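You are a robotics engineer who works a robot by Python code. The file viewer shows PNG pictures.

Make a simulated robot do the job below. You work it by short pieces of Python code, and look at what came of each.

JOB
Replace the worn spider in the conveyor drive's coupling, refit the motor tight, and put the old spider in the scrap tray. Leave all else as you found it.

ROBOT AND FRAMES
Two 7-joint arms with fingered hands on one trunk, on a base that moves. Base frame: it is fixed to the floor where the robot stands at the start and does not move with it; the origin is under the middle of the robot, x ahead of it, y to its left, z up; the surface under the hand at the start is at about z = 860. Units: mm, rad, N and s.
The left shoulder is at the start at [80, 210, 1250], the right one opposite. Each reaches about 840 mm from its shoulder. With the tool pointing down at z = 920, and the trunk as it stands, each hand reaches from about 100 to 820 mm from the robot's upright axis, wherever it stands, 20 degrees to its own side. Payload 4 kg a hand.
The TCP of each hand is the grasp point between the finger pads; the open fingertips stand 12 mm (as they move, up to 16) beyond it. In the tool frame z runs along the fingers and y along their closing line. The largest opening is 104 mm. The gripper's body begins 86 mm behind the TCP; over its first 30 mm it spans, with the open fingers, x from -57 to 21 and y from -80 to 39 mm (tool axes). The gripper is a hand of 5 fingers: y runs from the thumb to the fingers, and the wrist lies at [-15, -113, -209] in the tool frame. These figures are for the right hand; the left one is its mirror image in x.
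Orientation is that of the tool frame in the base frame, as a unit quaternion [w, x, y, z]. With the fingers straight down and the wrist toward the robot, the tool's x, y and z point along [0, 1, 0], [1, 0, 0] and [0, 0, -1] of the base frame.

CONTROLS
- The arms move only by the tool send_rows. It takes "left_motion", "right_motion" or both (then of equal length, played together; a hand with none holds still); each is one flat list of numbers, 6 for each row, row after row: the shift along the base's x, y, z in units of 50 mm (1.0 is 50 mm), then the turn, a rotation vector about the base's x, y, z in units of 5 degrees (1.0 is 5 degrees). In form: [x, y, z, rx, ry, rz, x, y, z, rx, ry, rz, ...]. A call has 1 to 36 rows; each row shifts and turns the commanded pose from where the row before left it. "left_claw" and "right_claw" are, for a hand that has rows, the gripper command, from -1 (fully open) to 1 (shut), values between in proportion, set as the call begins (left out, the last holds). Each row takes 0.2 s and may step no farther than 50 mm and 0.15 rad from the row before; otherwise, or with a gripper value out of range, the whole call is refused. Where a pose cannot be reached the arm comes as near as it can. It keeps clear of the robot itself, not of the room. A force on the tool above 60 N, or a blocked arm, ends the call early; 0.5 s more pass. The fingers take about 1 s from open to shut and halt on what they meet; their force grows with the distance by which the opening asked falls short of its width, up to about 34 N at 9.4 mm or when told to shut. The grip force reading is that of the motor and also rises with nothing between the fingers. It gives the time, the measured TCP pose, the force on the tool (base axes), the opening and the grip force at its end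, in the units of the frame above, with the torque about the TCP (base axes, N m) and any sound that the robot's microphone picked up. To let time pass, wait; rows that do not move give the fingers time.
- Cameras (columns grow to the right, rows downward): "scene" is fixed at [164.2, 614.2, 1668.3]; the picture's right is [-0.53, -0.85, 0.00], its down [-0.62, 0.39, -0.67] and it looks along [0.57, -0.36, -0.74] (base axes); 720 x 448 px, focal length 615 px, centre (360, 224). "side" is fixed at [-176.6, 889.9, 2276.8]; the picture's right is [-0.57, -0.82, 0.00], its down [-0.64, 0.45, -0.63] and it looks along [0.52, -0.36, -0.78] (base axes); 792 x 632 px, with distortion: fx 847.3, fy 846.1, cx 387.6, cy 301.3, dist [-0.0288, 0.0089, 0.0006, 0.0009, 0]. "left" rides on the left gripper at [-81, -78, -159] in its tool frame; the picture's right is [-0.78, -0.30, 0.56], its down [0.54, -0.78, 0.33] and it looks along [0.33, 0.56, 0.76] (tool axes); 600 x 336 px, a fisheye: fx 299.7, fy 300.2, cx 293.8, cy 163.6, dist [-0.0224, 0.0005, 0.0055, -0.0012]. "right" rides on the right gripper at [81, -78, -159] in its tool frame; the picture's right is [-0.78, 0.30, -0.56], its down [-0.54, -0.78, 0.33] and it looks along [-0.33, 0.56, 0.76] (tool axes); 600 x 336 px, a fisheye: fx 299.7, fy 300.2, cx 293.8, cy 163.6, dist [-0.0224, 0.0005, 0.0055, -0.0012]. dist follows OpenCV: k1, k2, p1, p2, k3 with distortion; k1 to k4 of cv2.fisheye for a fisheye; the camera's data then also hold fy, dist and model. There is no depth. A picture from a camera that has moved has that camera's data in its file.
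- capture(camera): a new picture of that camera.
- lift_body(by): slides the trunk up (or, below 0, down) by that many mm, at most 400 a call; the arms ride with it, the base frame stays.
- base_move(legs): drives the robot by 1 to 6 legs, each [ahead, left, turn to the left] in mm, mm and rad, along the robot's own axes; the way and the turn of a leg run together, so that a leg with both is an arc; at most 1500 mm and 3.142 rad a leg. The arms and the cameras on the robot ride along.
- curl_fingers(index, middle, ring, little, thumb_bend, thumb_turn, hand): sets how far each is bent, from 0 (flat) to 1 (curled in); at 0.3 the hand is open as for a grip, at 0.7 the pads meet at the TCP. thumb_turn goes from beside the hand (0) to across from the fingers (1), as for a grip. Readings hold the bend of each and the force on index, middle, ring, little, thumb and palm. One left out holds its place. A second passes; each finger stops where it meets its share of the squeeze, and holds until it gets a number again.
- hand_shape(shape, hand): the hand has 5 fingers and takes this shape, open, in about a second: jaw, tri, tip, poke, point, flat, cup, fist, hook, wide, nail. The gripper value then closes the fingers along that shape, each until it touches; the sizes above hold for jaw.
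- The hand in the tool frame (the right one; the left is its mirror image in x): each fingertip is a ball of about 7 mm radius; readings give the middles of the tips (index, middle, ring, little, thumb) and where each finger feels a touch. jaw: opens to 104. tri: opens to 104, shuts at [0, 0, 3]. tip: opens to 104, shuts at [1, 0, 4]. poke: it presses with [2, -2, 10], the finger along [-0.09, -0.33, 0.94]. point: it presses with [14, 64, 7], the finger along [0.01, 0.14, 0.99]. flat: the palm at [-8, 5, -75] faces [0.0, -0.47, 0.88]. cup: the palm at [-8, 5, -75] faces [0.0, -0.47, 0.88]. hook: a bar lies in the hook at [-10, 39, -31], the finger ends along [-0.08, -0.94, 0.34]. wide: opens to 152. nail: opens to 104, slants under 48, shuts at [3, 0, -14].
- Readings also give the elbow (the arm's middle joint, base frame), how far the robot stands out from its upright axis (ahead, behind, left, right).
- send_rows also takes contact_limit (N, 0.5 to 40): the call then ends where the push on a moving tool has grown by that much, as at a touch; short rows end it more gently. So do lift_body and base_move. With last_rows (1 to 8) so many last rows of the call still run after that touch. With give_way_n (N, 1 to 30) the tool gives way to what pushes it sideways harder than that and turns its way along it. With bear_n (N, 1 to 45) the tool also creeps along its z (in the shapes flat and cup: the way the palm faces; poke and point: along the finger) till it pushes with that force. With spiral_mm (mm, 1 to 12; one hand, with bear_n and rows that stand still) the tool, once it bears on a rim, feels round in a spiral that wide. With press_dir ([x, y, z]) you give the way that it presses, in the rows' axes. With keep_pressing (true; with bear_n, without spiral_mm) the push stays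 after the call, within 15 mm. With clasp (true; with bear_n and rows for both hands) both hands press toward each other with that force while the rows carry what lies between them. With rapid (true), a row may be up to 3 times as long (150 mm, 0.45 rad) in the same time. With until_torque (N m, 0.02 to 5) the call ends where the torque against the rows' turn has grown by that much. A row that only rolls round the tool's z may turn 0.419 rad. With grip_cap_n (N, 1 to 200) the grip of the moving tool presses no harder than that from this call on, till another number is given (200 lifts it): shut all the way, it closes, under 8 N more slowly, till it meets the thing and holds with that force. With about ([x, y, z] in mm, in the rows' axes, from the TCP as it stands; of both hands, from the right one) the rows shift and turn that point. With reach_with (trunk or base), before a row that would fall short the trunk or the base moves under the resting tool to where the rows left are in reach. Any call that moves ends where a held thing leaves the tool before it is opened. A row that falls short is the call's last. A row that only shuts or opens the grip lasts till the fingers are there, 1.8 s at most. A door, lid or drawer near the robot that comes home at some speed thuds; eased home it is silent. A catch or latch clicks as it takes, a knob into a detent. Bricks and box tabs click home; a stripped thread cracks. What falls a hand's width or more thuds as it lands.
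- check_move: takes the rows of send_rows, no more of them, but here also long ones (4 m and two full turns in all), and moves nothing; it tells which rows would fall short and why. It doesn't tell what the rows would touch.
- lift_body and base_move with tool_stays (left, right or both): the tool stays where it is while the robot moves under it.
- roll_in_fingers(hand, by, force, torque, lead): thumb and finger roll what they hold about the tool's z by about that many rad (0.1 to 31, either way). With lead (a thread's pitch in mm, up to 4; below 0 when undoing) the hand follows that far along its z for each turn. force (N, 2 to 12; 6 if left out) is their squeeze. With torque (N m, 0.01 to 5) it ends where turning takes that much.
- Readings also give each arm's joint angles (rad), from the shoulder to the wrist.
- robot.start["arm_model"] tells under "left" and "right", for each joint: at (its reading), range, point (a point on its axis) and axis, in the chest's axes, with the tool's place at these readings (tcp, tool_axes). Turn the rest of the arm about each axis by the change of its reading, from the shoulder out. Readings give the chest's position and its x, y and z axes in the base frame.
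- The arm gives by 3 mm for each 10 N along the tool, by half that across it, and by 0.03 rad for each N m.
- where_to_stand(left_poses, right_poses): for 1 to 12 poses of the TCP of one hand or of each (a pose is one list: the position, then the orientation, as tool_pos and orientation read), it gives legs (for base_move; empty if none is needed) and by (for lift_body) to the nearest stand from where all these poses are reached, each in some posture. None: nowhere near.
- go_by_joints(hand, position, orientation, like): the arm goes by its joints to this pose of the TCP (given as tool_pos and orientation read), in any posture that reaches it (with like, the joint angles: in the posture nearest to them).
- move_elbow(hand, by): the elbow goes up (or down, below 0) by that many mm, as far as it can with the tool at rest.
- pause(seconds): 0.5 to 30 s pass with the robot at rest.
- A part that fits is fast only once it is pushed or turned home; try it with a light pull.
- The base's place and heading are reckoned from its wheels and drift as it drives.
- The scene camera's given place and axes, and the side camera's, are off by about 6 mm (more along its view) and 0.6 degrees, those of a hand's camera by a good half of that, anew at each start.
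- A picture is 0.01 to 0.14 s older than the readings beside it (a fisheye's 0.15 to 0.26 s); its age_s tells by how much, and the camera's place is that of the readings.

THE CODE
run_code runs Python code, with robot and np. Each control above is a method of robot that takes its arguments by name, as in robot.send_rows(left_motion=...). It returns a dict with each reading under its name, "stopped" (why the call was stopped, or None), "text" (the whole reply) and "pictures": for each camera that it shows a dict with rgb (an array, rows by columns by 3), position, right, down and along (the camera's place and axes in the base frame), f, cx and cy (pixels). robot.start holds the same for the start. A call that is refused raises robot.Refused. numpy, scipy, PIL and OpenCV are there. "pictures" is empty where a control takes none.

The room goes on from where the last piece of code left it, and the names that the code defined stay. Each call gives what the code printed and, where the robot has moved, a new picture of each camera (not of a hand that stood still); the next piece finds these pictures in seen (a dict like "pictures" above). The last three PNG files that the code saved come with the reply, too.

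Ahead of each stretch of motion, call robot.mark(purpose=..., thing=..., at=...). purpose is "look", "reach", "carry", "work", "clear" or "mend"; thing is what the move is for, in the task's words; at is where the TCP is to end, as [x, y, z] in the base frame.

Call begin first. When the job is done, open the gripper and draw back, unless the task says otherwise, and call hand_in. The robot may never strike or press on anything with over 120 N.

Request:
begin()

```text
The code runs in /workdir/runs/start0.
clock: 0.0
left_tool_pos: [333.3, 505.0, 1117.7]
left_orientation: [0.0, 0.707, 0.707, -0.001]
left_ft_force: [-0.7, 0.0, -0.3]
left_wrist_torque: [-0.01, 0.01, 0.01]
left_width: 103.5
left_grasp_force: 0.1
left_shape: jaw
left_bend: [0.3, 0.3, 0.3, 0.3, 0.3, 0.97]
left_finger forces: [0.0, 0.0, 0.0, 0.0, 0.0, 0.2]
left_fingertips: [[-6.0, 58.0, 3.1], [11.1, 59.3, 4.5], [28.5, 59.8, 1.1], [42.6, 56.6, -18.9], [-0.2, -59.6, 2.8]]
left_joint angles: [1.478, 0.963, -0.412, 1.782, 1.087, -2.014, -0.34]
left_elbow: [93.2, 447.4, 1061.5]
right_tool_pos: [550.4, 94.3, 1220.7]
right_orientation: [0.0, 0.708, 0.706, 0.0]
right_ft_force: [0.0, 0.6, 1.0]
right_wrist_torque: [0.01, 0.02, -0.02]
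right_width: 103.4
right_grasp_force: 0.1
right_shape: jaw
right_bend: [0.3, 0.3, 0.3, 0.3, 0.3, 0.97]
right_finger forces: [0.1, 0.0, 0.1, 0.0, 0.1, 0.0]
right_fingertips: [[6.3, 57.9, 3.6], [-10.4, 58.3, 3.8], [-27.9, 58.8, 0.1], [-43.2, 56.6, -18.9], [0.0, -60.2, 2.1]]
right_joint angles: [-0.113, 1.834, -1.274, 1.101, 1.063, -1.703, 1.114]
right_elbow: [370.5, -195.9, 1324.9]
trunk travel left (down, up): [-625.0, 215.0]
robot x, y, heading: [1.4, -0.7, -0.001]
stands out: [627.0, 270.0, 568.0, 279.0]
chest position: [1.9, 2.0, 1251.1]
chest axes: [[1.0, 0.0, -0.0023], [0.0, 1.0, -0.0017], [0.0023, 0.0017, 1.0]]
at 0 s; pictures: scene, right, left, side
```

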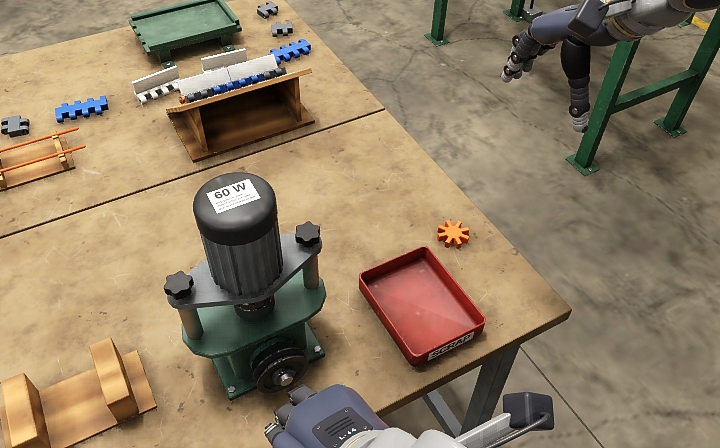

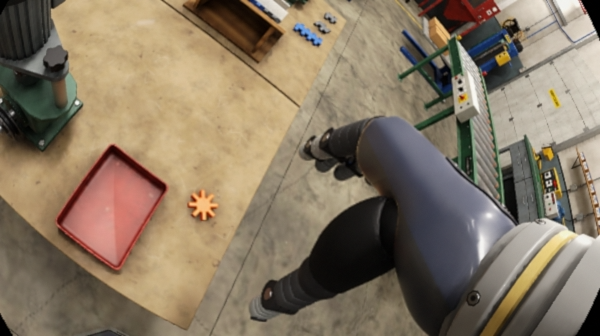

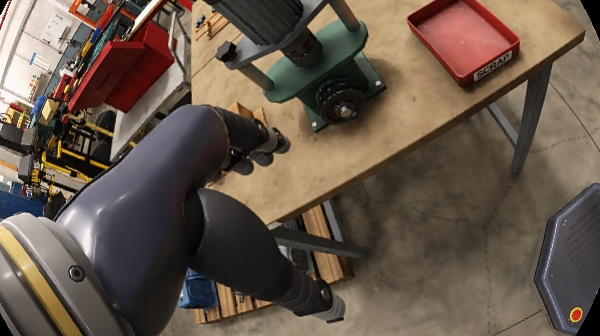

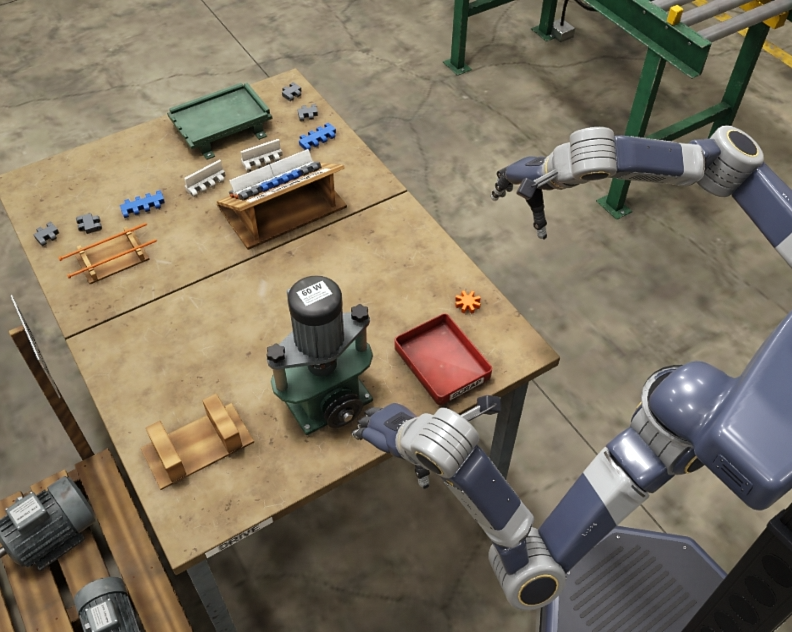

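```python
import numpy as np, cv2, os
from PIL import Image
print(os.getcwd())
S=robot.start
print(S.keys())
for k,v in S['pictures'].items():
    print(k,{a:(b if a!='rgb' else b.shape) for a,b in v.items()})
def crop(pic,box,sc,name):
    im=pic['rgb'] if isinstance(pic,dict) else pic
    x0,y0,x1,y1=box
    c=cv2.resize(np.ascontiguousarray(im[y0:y1,x0:x1]),None,fx=sc,fy=sc,interpolation=cv2.INTER_CUBIC)
    Image.fromarray(c).save(name)
P0=S['pictures']
crop(P0['scene'],(140,150,360,420),4,'a.png')
crop(P0['side'],(120,250,420,500),4,'b.png')
crop(P0['left'],(180,0,420,160),5,'c.png')
print(S['arm_model'])
```

```text
/workdir/runs/start0
dict_keys(['stopped', 'text', 'clock', 'left_tool_pos', 'left_orientation', 'left_ft_force', 'left_wrist_torque', 'left_width', 'left_grasp_force', 'left_shape', 'left_bend', 'left_finger forces', 'left_fingertips', 'left_joint angles', 'left_elbow', 'right_tool_pos', 'right_orientation', 'right_ft_force', 'right_wrist_torque', 'right_width', 'right_grasp_force', 'right_shape', 'right_bend', 'right_finger forces', 'right_fingertips', 'right_joint angles', 'right_elbow', 'trunk travel left (down, up)', 'robot x, y, heading', 'stands out', 'chest position', 'chest axes', 'pictures', 'arm_model'])
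scene {'position': array([ 164.2,  614.2, 1668.3]), 'right': array([-0.5346, -0.8451,  0.    ]), 'down': array([-0.6243,  0.3949, -0.674 ]), 'along': array([ 0.5696, -0.3604, -0.7387]), 'f': 615.4, 'cx': 360.0, 'cy': 224.0, 'age_s': 0.09, 'rgb': (448, 720, 3)}
right {'position': array([ 472.9,  177.2, 1379.5]), 'right': array([ 0.2933, -0.7755,  0.5591]), 'down': array([-0.7776, -0.5338, -0.3324]), 'along': array([ 0.5562, -0.3372, -0.7595]), 'f': 299.7, 'cx': 293.8, 'cy': 163.6, 'fy': 300.2, 'dist': array([-0.0224,  0.0005,  0.0055, -0.0012]), 'model': 'fisheye', 'age_s': 0.171, 'rgb': (336, 600, 3)}
left {'position': array([ 253.6,  422.1, 1276.2]), 'right': array([-0.2971, -0.7773, -0.5545]), 'down': array([-0.7781,  0.5337, -0.3312]), 'along': array([ 0.5533,  0.3331, -0.7635]), 'f': 299.7, 'cx': 293.8, 'cy': 163.6, 'fy': 300.2, 'dist': array([-0.0224,  0.0005,  0.0055, -0.0012]), 'model': 'fisheye', 'age_s': 0.184, 'rgb': (336, 600, 3)}
side {'position': array([-176.6,  889.9, 2276.8]), 'right': array([-0.5747, -0.8184,  0.    ]), 'down': array([-0.6352,  0.4461, -0.6305]), 'along': array([ 0.516 , -0.3624, -0.7762]), 'f': 847.3, 'cx': 387.6, 'cy': 301.3, 'fy': 846.1, 'dist': array([-0.0288,  0.0089,  0.0006,  0.0009,  0.    ]), 'model': 'radial', 'age_s': 0.112, 'rgb': (632, 792, 3)}
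{'left': {'at': [1.47882, 0.96412, -0.41225, 1.78128, 1.08682, -2.01359, -0.34104], 'range': [[-1.8675, 1.8675], [-1.15192, 2.16421], [-2.56563, 2.56563], [0.03491, 2.56563], [-2.86234, 2.86234], [-2.00713, 2.00713], [-3.00197, 3.00197]], 'point': [[76.9, 207.8, 70.6], [77.1, 207.9, 0.6], [84.0, 281.6, -50.5], [91.2, 444.0, -185.0], [128.1, 454.8, -94.8], [213.6, 516.1, 80.0], [255.9, 516.2, 24.2]], 'axis': [[-0.0023, -0.0017, 1.0], [0.9958, -0.0918, 0.0022], [-0.0768, -0.819, 0.5686], [0.8922, -0.311, -0.3275], [-0.4193, -0.3004, -0.8567], [0.2664, -0.9428, 0.2002], [-0.6045, -0.0016, 0.7966]], 'slides': [False, False, False, False, False, False, False], 'tcp': [327.8, 501.5, -128.9], 'tool_axes': [[0.0001, 1.0, 0.0021], [1.0, -0.0001, 0.0034], [0.0034, 0.0021, -1.0]]}, 'right': {'at': [-0.11362, 1.83469, -1.27409, 1.1006, 1.06238, -1.70274, 1.11439], 'range': [[-1.8675, 1.8675], [-1.15192, 2.16421], [-2.56563, 2.56563], [0.03491, 2.56563], [-2.86234, 2.86234], [-2.00713, 2.00713], [-3.00197, 3.00197]], 'point': [[76.9, -212.2, 69.9], [77.1, -212.1, -0.1], [163.3, -202.3, 23.6], [368.3, -198.2, 73.2], [375.4, -106.3, 106.8], [430.4, 74.9, 182.7], [472.8, 75.0, 126.9]], 'axis': [[0.0023, 0.0017, -1.0], [0.1134, -0.9935, -0.0014], [0.9585, 0.109, 0.2633], [-0.2168, -0.3203, 0.9222], [0.2695, 0.8883, 0.3719], [0.7141, -0.4434, 0.5417], [0.605, 0.0017, -0.7962]], 'slides': [False, False, False, False, False, False, False], 'tcp': [544.7, 90.4, -26.0], 'tool_axes': [[0.0014, 1.0, 0.0032], [1.0, -0.0014, 0.004], [0.004, 0.0032, -1.0]]}}
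at 0 s; pictures: a.png, b.png, c.png
```

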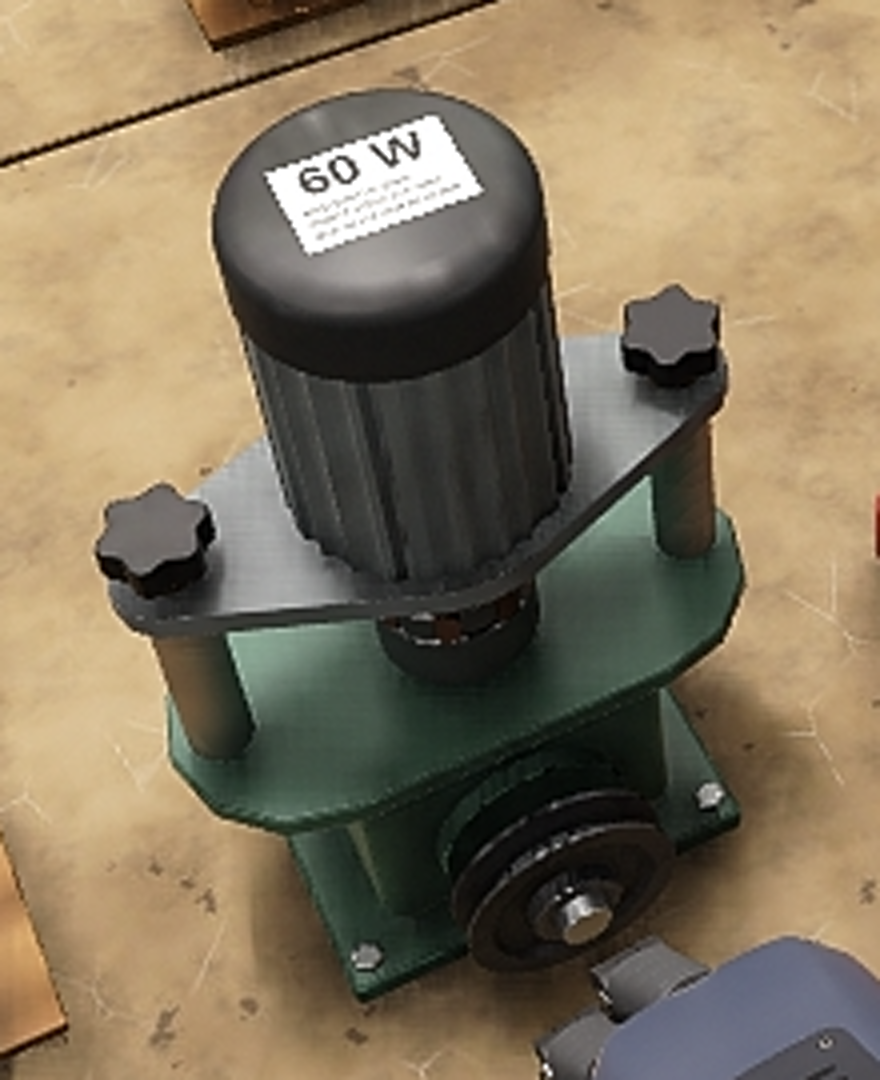

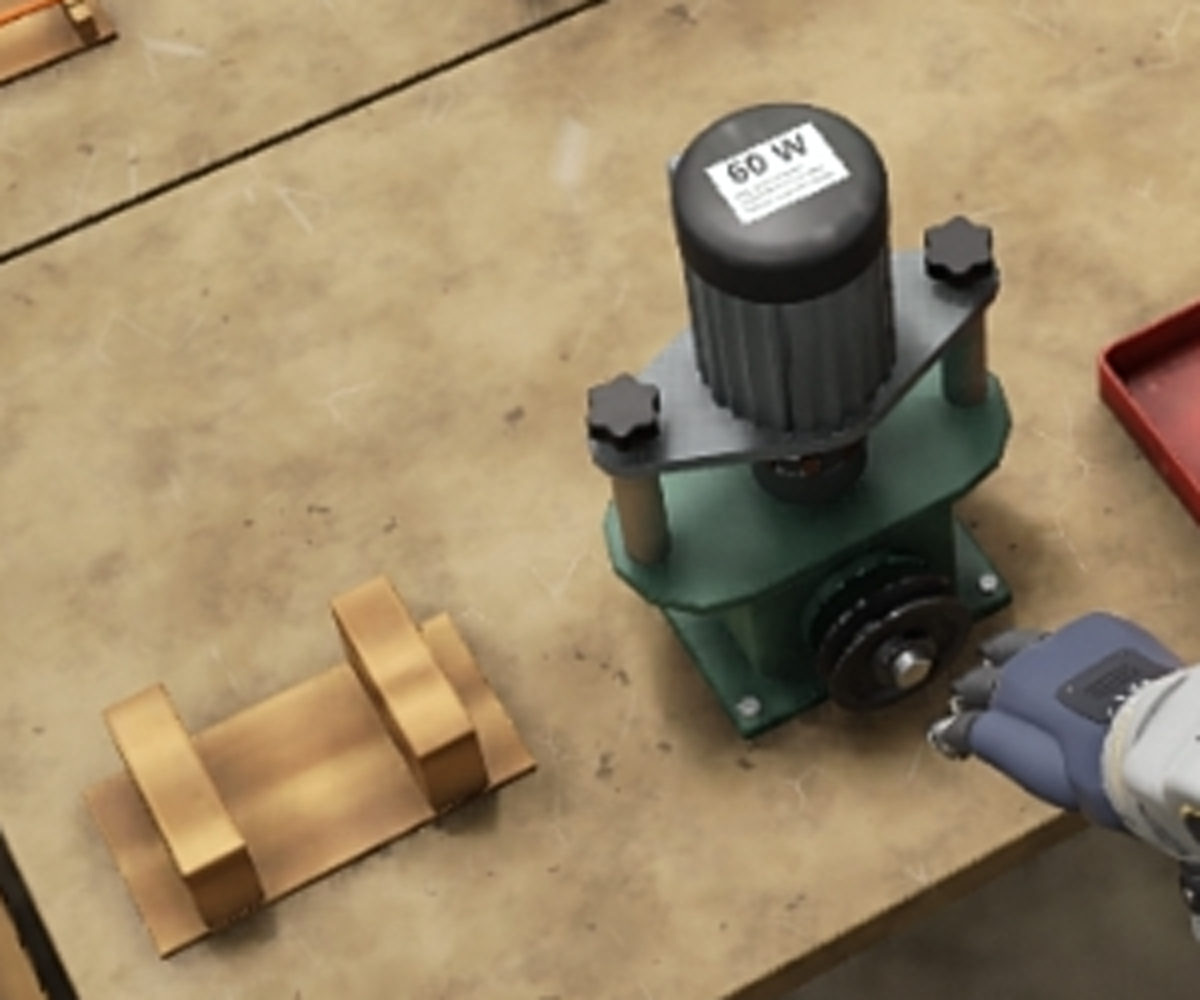

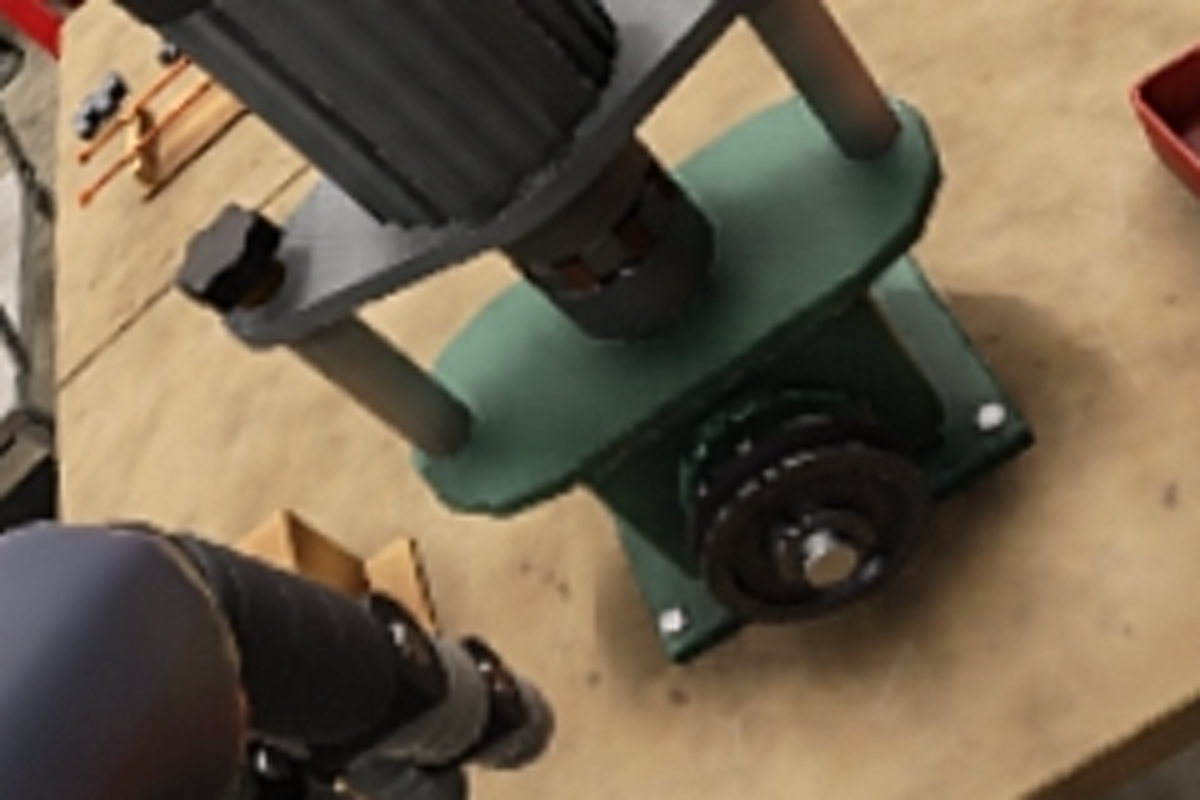

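```python
def ray(p,u,v):
    f=p['f']; fy=p.get('fy',f); K=np.array([[f,0,p['cx']],[0,fy,p['cy']],[0,0,1.]])
    pt=np.array([[[u,v]]],float)
    m=p.get('model')
    if m=='fisheye':
        xd=(u-p['cx'])/f; yd=(v-p['cy'])/fy; td=np.hypot(xd,yd); k=p['dist']; t=td
        for _ in range(20):
            g=t*(1+k[0]*t**2+k[1]*t**4+k[2]*t**6+k[3]*t**8)-td
            dg=1+3*k[0]*t**2+5*k[1]*t**4+7*k[2]*t**6+9*k[3]*t**8
            t-=g/dg
        s=np.sin(t)/max(td,1e-9); d=np.array([xd*s,yd*s,np.cos(t)])
    elif m=='radial':
        x,y=cv2.undistortPoints(pt,K,np.array(p['dist']))[0,0]; d=np.array([x,y,1.])
    else:
        d=np.array([(u-p['cx'])/f,(v-p['cy'])/fy,1.])
    w=d[0]*np.array(p['right'])+d[1]*np.array(p['down'])+d[2]*np.array(p['along'])
    return np.array(p['position'],float),w/np.linalg.norm(w)
def proj(p,X):
    X=np.atleast_2d(np.array(X,float))-p['position']
    c=np.stack([X@p['right'],X@p['down'],X@p['along']],1)
    f=p['f']; fy=p.get('fy',f); m=p.get('model')
    if m=='fisheye':
        r=np.hypot(c[:,0],c[:,1]); t=np.arctan2(r,c[:,2]); k=p['dist']
        td=t*(1+k[0]*t**2+k[1]*t**4+k[2]*t**6+k[3]*t**8)
        x=c[:,0]/np.maximum(r,1e-9)*td; y=c[:,1]/np.maximum(r,1e-9)*td
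    else:
        x=c[:,0]/c[:,2]; y=c[:,1]/c[:,2]
        if m=='radial':
            k1,k2,p1,p2,k3=p['dist']; r2=x*x+y*y; g=1+k1*r2+k2*r2**2+k3*r2**3
            x,y=x*g+2*p1*x*y+p2*(r2+2*x*x), y*g+p1*(r2+2*y*y)+2*p2*x*y
    return np.stack([x*f+p['cx'],y*fy+p['cy']],1)
def onz(p,u,v,z):
    o,d=ray(p,u,v); return o+d*(z-o[2])/d[2]
def tri(obs):
    A=np.zeros((3,3));b=np.zeros(3)
    for p,u,v in obs:
        o,d=ray(p,u,v); M=np.eye(3)-np.outer(d,d); A+=M;b+=M@o
    X=np.linalg.solve(A,b)
    return X.round(1),[ (proj(p,X)[0]-[u,v]).round(1).tolist() for p,u,v in obs]
def crop(pic,box,sc,name,grid=0,gain=1,pts=None):
    im=pic['rgb'] if isinstance(pic,dict) else pic
    x0,y0,x1,y1=box
    c=cv2.resize(np.ascontiguousarray(im[y0:y1,x0:x1]),None,fx=sc,fy=sc,interpolation=cv2.INTER_CUBIC)
    if gain!=1: c=(255*(c/255.)**(1/gain)).astype(np.uint8)
    c=np.ascontiguousarray(c)
    if grid:
        for x in range((x0//grid+1)*grid,x1,grid):
            X=int((x-x0+.5)*sc); cv2.line(c,(X,0),(X,8),(255,255,0),1); cv2.putText(c,str(x),(X-12,20),0,.4,(255,255,0),1)
        for y in range((y0//grid+1)*grid,y1,grid):
            Y=int((y-y0+.5)*sc); cv2.line(c,(0,Y),(8,Y),(255,255,0),1); cv2.putText(c,str(y),(10,Y+4),0,.4,(255,255,0),1)
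    if pts is not None:
        for u,v in proj(pic,pts):
            cv2.circle(c,(int(round((u-x0+.5)*sc)),int(round((v-y0+.5)*sc))),1,(0,255,255),-1)
    if name: Image.fromarray(c).save(name)
    return c
crop(P0['scene'],(340,200,520,380),6,'a.png',20)
crop(P0['right'],(0,0,240,280),4,'b.png',20)
crop(P0['side'],(0,260,280,632),3,'c.png',20)
```

```text
at 0 s; pictures: a.png, b.png, c.png
```

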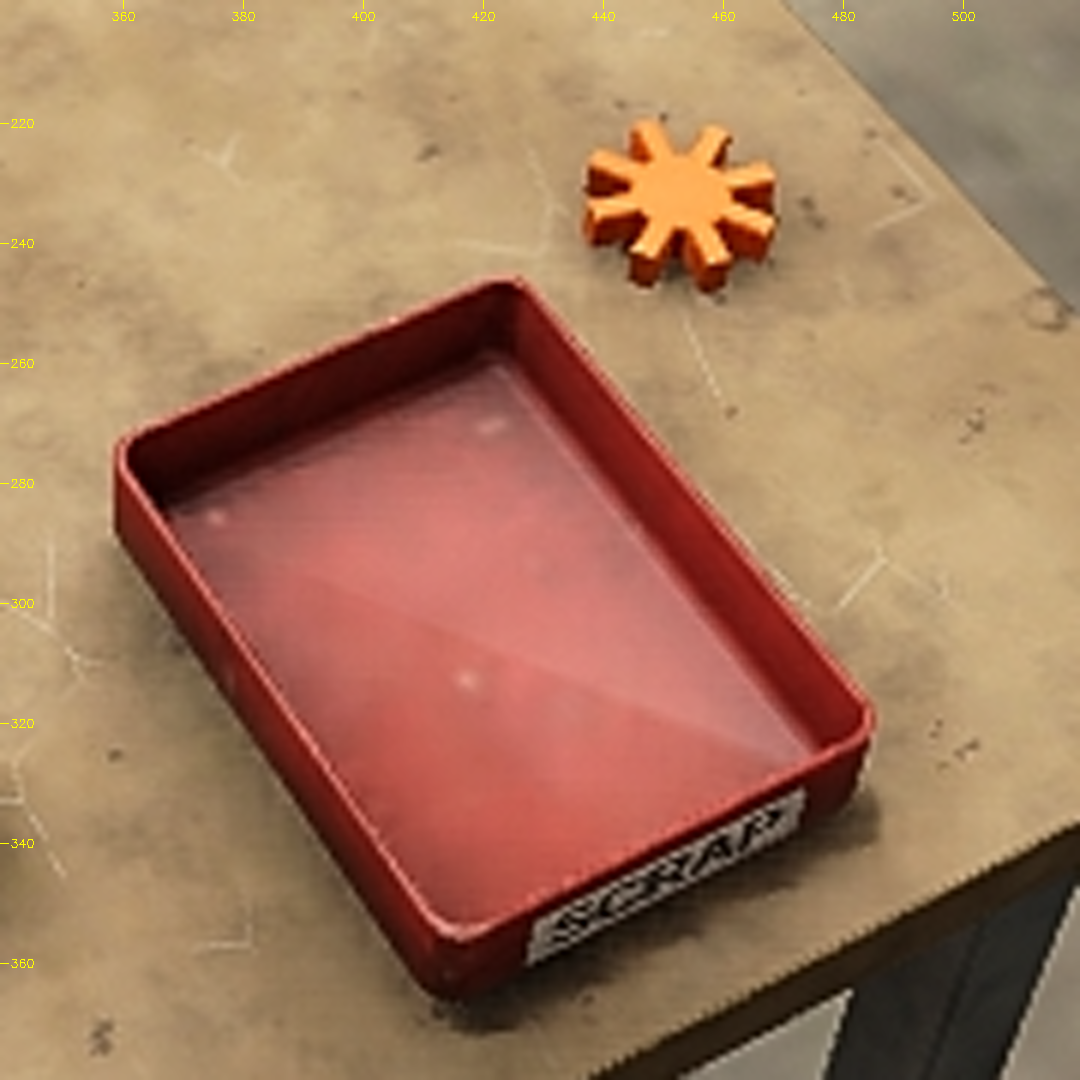

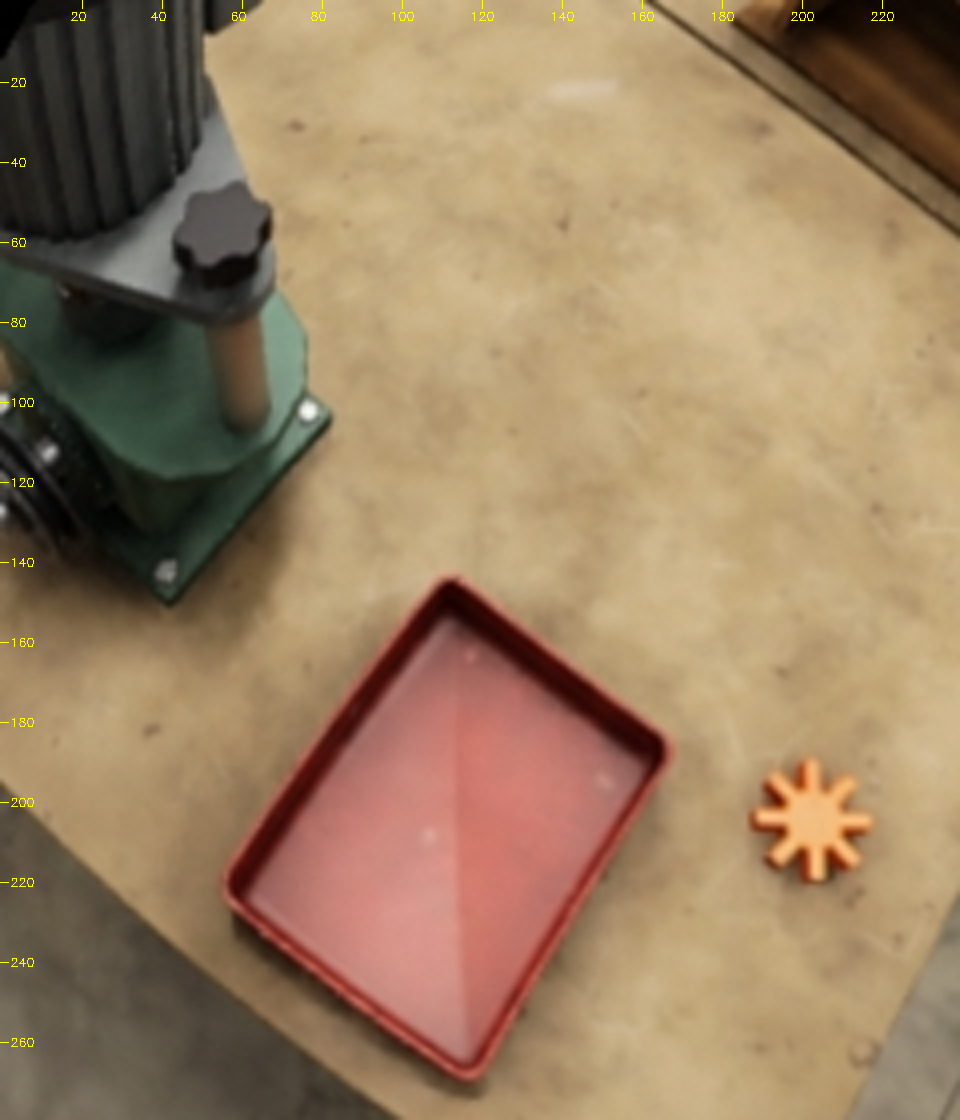

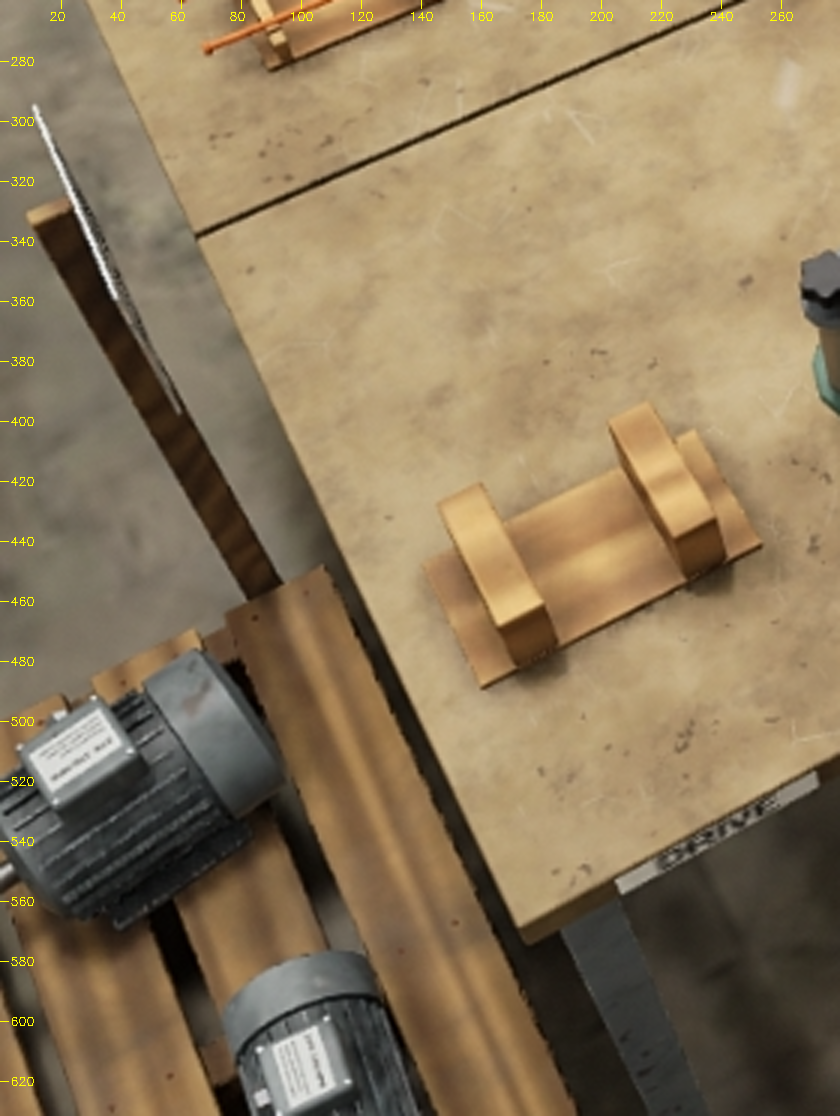

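```python
sc,sd,L,R=P0['scene'],P0['side'],P0['left'],P0['right']
obs={
'knobL':[(sc,178.25,283.25),(sd,275.5,350.75),(L,222.5,49.5)],
'knobR':[(sc,307.5,231.5),(sd,359.25,310.25),(R,55,55.75)],
'boltFL':[(sc,231,388.75),(sd,306.75,426.5),(L,313.9,123.5)],
'boltFR':[(sc,317,348.25),(sd,366.5,395),(L,377.5,82.5),(R,41,142.25)],
'shaft':[(sc,286.5,380),(sd,347.5,416.5),(L,345.5,112.5)],
'label':[(sc,233,195.25),(sd,314,292.5)],
'spider':[(sc,453,232),(R,202.75,204.25),(sd,467.5,299.5)],
}
for k,o in obs.items(): print(k,tri(o))
crop(sd,(380,270,580,420),6,'a.png',20)
crop(L,(390,0,600,130),6,'b.png',20)
crop(sc,(0,320,180,448),6,'c.png',20)
```

```text
knobL (array([ 650.5,  555.4, 1074. ]), [[6.2, 2.3], [-3.1, -1.6], [-1.4, 0.5]])
knobR (array([ 638.1,  384.5, 1072. ]), [[6.5, 4.4], [-1.7, 0.2], [2.1, -6.3]])
boltFL (array([607.8, 539.2, 859.4]), [[7.1, 2.7], [-4.1, -1.4], [-1.3, -0.3]])
boltFR (array([589. , 404.9, 872.6]), [[8.9, 3.8], [-0.8, -0.7], [-3.5, 1.4], [1.7, -4.2]])
shaft (array([563. , 472.3, 889.9]), [[6.2, 2.4], [-3.7, -0.4], [-1.1, -1.2]])
label (array([ 598.7,  489. , 1234.8]), [[-0.1, 0.1], [0.1, -0.1]])
spider (array([663.2,  95.6, 874.9]), [[6.8, 2.7], [0.1, -5.3], [-1.5, -0.0]])
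at 0 s; pictures: a.png, b.png, c.png
```

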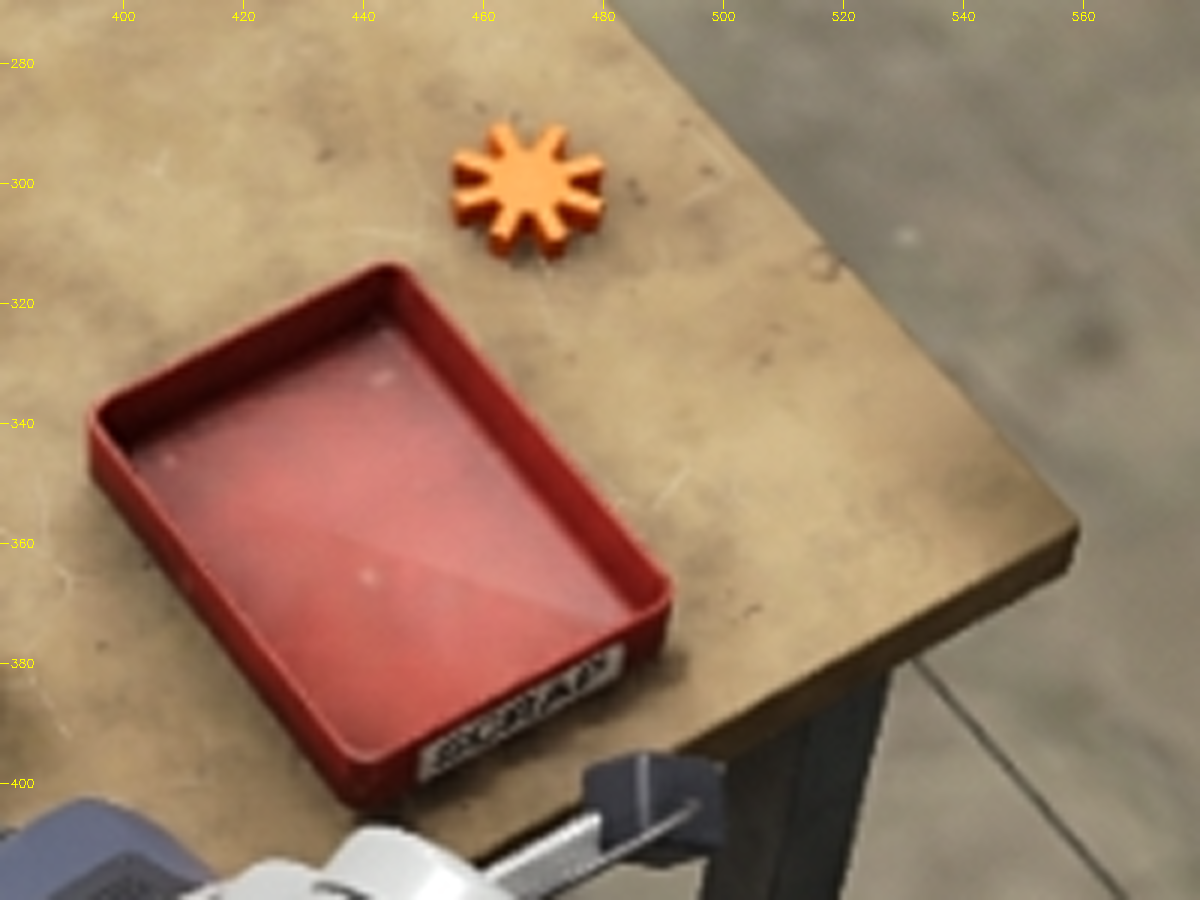

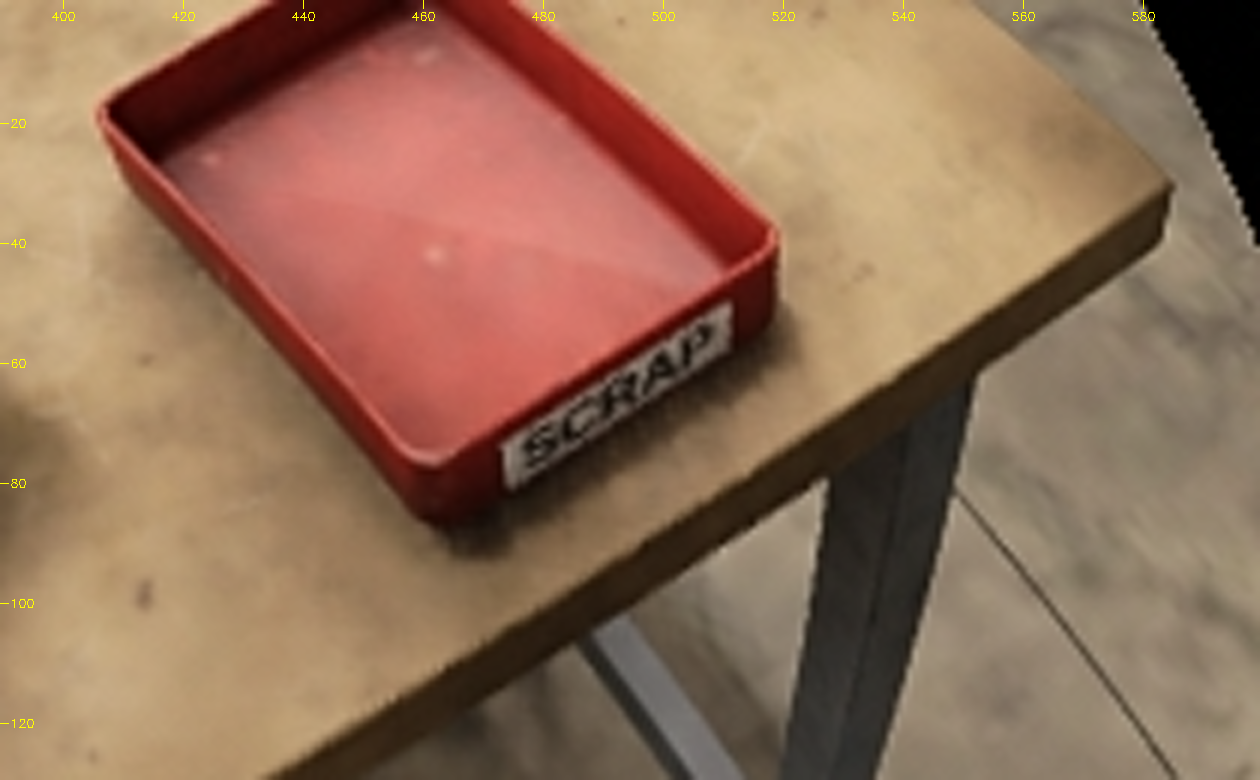

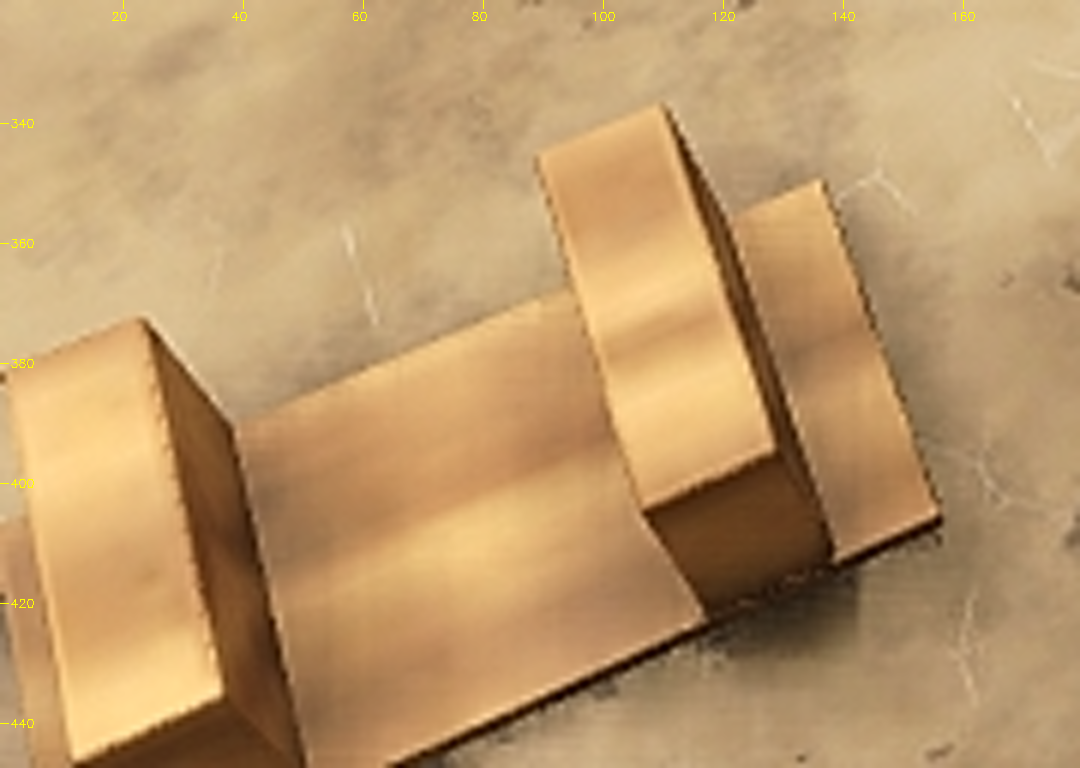

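```python
from scipy.optimize import least_squares
from scipy.spatial.transform import Rotation as Rot
def q2R(q): return Rot.from_quat([q[1],q[2],q[3],q[0]]).as_matrix()
def R2q(M):
    x,y,z,w=Rot.from_matrix(M).as_quat(); return [w,x,y,z]
CAMS=['scene','side','left','right']
def corr(p,c):
    # c: 3 shift (camera axes, mm), 3 rot (camera axes, rad)
    A=np.stack([p['right'],p['down'],p['along']],1).astype(float)
    U,_,Vt=np.linalg.svd(A); A=U@Vt
    B=A@Rot.from_rotvec(c[3:]).as_matrix()
    q=dict(p); q['position']=np.array(p['position'])+A@c[:3]; q['right'],q['down'],q['along']=B[:,0],B[:,1],B[:,2]
    return q
PICS={'sc0':('scene',sc),'sd0':('side',sd),'L0':('left',L),'R0':('right',R)}
OBS={
'knobL':[('sc0',178.25,283.25),('sd0',275.5,350.75),('L0',222.5,49.5)],
'knobR':[('sc0',307.5,231.5),('sd0',359.25,310.25),('R0',55,55.75)],
'boltFL':[('sc0',231,388.75),('sd0',306.75,426.5),('L0',313.9,123.5)],
'boltFR':[('sc0',317,348.25),('sd0',366.5,395),('L0',377.5,82.5),('R0',41,142.25)],
'shaft':[('sc0',286.5,380),('sd0',347.5,416.5),('L0',345.5,112.5)],
'label':[('sc0',233,195.25),('sd0',314,292.5)],
'spider':[('sc0',453,232),('R0',202.75,204.25),('sd0',467.7,299.7)],
'tm1':[('sc0',417.3,313),('sd0',441,365.5),('L0',462,42),('R0',106.75,208.25)],
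'tm2':[('sc0',375.7,285.7),('sd0',407.8,346),('L0',424.8,25.8),('R0',117.25,163.25)],
'tm3':[('sc0',421.2,270.5),('sd0',443.2,332.3),('L0',460.5,8.8),('R0',150.5,194.75)],
'T_corner':[('sc0',571,310),('sd0',559.3,356.8),('L0',585,30.2),('R0',187,329)],
'T_ring':[('sc0',514.2,251.5),('sd0',516.7,313.7),('R0',215.25,262.75)],
'T_spot':[('sc0',356.7,372.5),('L0',413.5,98.8),('R0',37.5,182.25)],
'T_smudge':[('sd0',262,288),('R0',144,22.5)],
'crR1':[('sc0',89,345.5),('sd0',202.5,399.5)],
'crR2':[('sc0',109.8,336.7),('sd0',215.75,393.5)],
'crR3':[('sc0',128.7,394.7),('sd0',238,432.25)],
'crR4':[('sc0',107,404.7),('sd0',224.5,439)],
'crL2':[('sc0',23.3,372.3),('sd0',160,420.5)],
'crL3':[('sc0',36.7,435),('sd0',181,461)],
'crB2':[('sc0',136.3,349.5),('sd0',231,403),('L0',262,107.3)],
'crB3':[('sc0',156.3,405.3),('sd0',253.5,441)],
}
OBS['crB2']=OBS['crB2'][:2]
KNOWN={}
CC={k:np.zeros(6) for k in CAMS}
def bundle(verbose=True,zs=2.0):
    global CC,XX
    names=list(OBS)
    X0=[tri([(corr(PICS[a][1],CC[PICS[a][0]]),u,v) for a,u,v in OBS[n]])[0] if n not in KNOWN else np.array(KNOWN[n][0],float) for n in names]
    x0=np.concatenate([np.concatenate([CC[k] for k in CAMS]),[860.],np.ravel(X0)])
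    def res(x,det=False):
        cc={k:x[6*i:6*i+6] for i,k in enumerate(CAMS)}; zt=x[24]; X=x[25:].reshape(-1,3)
        pp={a:corr(p,cc[c]) for a,(c,p) in PICS.items()}
        r=[];D={}
        for n,Xn in zip(names,X):
            D[n]=[]
            for a,u,v in OBS[n]:
                e=proj(pp[a],Xn)[0]-[u,v]; r+=list(e/0.5); D[n].append(e.round(1).tolist())
            if n.startswith('T_'): r.append((Xn[2]-zt)/0.3)
            if n in KNOWN: r+=list((Xn-KNOWN[n][0])/KNOWN[n][1])
        for k in CAMS:
            s=(4,0.007) if k in('scene','side') else (2,0.004)
            r+=list(cc[k][:3]/s[0])+list(cc[k][3:]/s[1])
        r.append((zt-860)/zs)
        if det: return cc,zt,dict(zip(names,X)),D
        return np.array(r)
    s=least_squares(res,x0,loss='soft_l1',f_scale=2,x_scale='jac')
    CC,zt,XX,D=res(s.x,True)
    if verbose:
        for k in CAMS: print(k,CC[k][:3].round(1),np.degrees(CC[k][3:]).round(2))
        print('zt',zt)
        for n in names: print(n,XX[n].round(1),D[n])
bundle()
def C(cam,p): return corr(p,CC[cam])
```

```text
scene [ 3.6  0.4 -1.1] [-0.5   0.83 -0.68]
side [0.  1.7 0.9] [-0.01  0.15  0.05]
left [0.5 0.2 4.2] [-0.31 -0.22  0.19]
right [ 1.8 -0.5 -3.2] [0.06 0.06 0.06]
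zt 859.8819196879389
knobL [ 637.4  551.6 1076.4] [[-0.1, -0.4], [0.1, 0.6], [0.0, -0.0]]
knobR [ 630.6  380.7 1073.7] [[0.1, -0.1], [-0.0, 0.3], [0.1, -0.1]]
boltFL [588.  536.  875.7] [[0.1, -0.1], [-0.1, -0.2], [-0.0, 0.3]]
boltFR [581.2 402.9 875.4] [[-0.2, -0.1], [-0.0, -0.1], [0.1, 0.1], [-0.1, 0.1]]
shaft [541.1 471.6 911.6] [[-0.3, 0.2], [0.3, 0.6], [-0.0, -0.9]]
label [ 631.4  468.  1185. ] [[-0.0, 0.1], [0.0, -0.1]]
spider [656.3  90.5 874. ] [[0.2, 0.0], [0.0, -0.1], [-0.1, 0.0]]
tm1 [559.1 236.  864.2] [[0.1, -0.0], [-0.0, -0.2], [-0.1, 0.2], [-0.0, 0.1]]
tm2 [636.9 262.3 864.5] [[0.1, -0.2], [-0.1, -0.1], [-0.1, 0.3], [-0.0, 0.1]]
tm3 [623.  181.3 864.3] [[0.2, 0.0], [-0.1, -0.1], [0.2, 0.1], [-0.1, -0.3]]
T_corner [438.6  22.9 859.8] [[-0.1, -0.4], [0.1, -0.0], [-0.3, 0.0], [-0.3, 0.5]]
T_ring [574.6  20.5 859.9] [[-0.1, 0.6], [0.1, -0.1], [0.3, -0.2]]
T_spot [524.2 369.8 859.9] [[-0.2, -0.0], [0.0, -0.1], [-0.0, 0.2]]
T_smudge [947.8 428.4 859.9] [[0.1, 0.3], [0.2, -0.3]]
crR1 [722.  678.3 925.6] [[-0.0, -0.2], [0.1, 0.3]]
crR2 [723.7 650.4 921.1] [[0.0, 0.2], [-0.0, -0.2]]
crR3 [626.8 656.5 918.7] [[0.1, 0.2], [-0.1, -0.2]]
crR4 [626.1 684.1 922.1] [[0.0, 0.0], [-0.0, -0.0]]
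crL2 [728.5 763.5 923.1] [[-0.0, -0.0], [0.0, 0.0]]
crL3 [631.8 769.3 922.1] [[0.1, 0.2], [-0.1, -0.3]]
crB2 [722.3 627.  867.7] [[0.0, 0.1], [-0.0, -0.1]]
crB3 [624.4 632.6 865.9] [[0.1, 0.1], [-0.1, -0.2]]
at 0 s; pictures: none, as the robot has not moved
```

```python
scc,sdc,Lc,Rc=C('scene',sc),C('side',sd),C('left',L),C('right',R)
def circ(c,r,z,n=48): 
    t=np.linspace(0,2*np.pi,n,endpoint=False); return np.stack([c[0]+r*np.cos(t),c[1]+r*np.sin(t),np.full(n,z)],1)
M=np.array([634,466.2])
kL=np.array([637.4,551.4]);kR=np.array([630.6,381.])
pts=np.vstack([circ(M,44,1178),circ(M,44,1155),circ(M,42,1050),circ(kL,17,1075,24),circ(kR,17,1075,24),circ(M,26,985),circ(kL,10,975,16),circ(kR,10,975,16)])
crop(scc,(150,160,340,380),5,'a.png',20,1.5,pts)
crop(Lc,(200,0,390,110),7,'b.png',20,1.5,pts)
crop(Rc,(0,0,120,140),8,'c.png',20,1.5,pts)
```

```text
at 0 s; pictures: a.png, b.png, c.png
```

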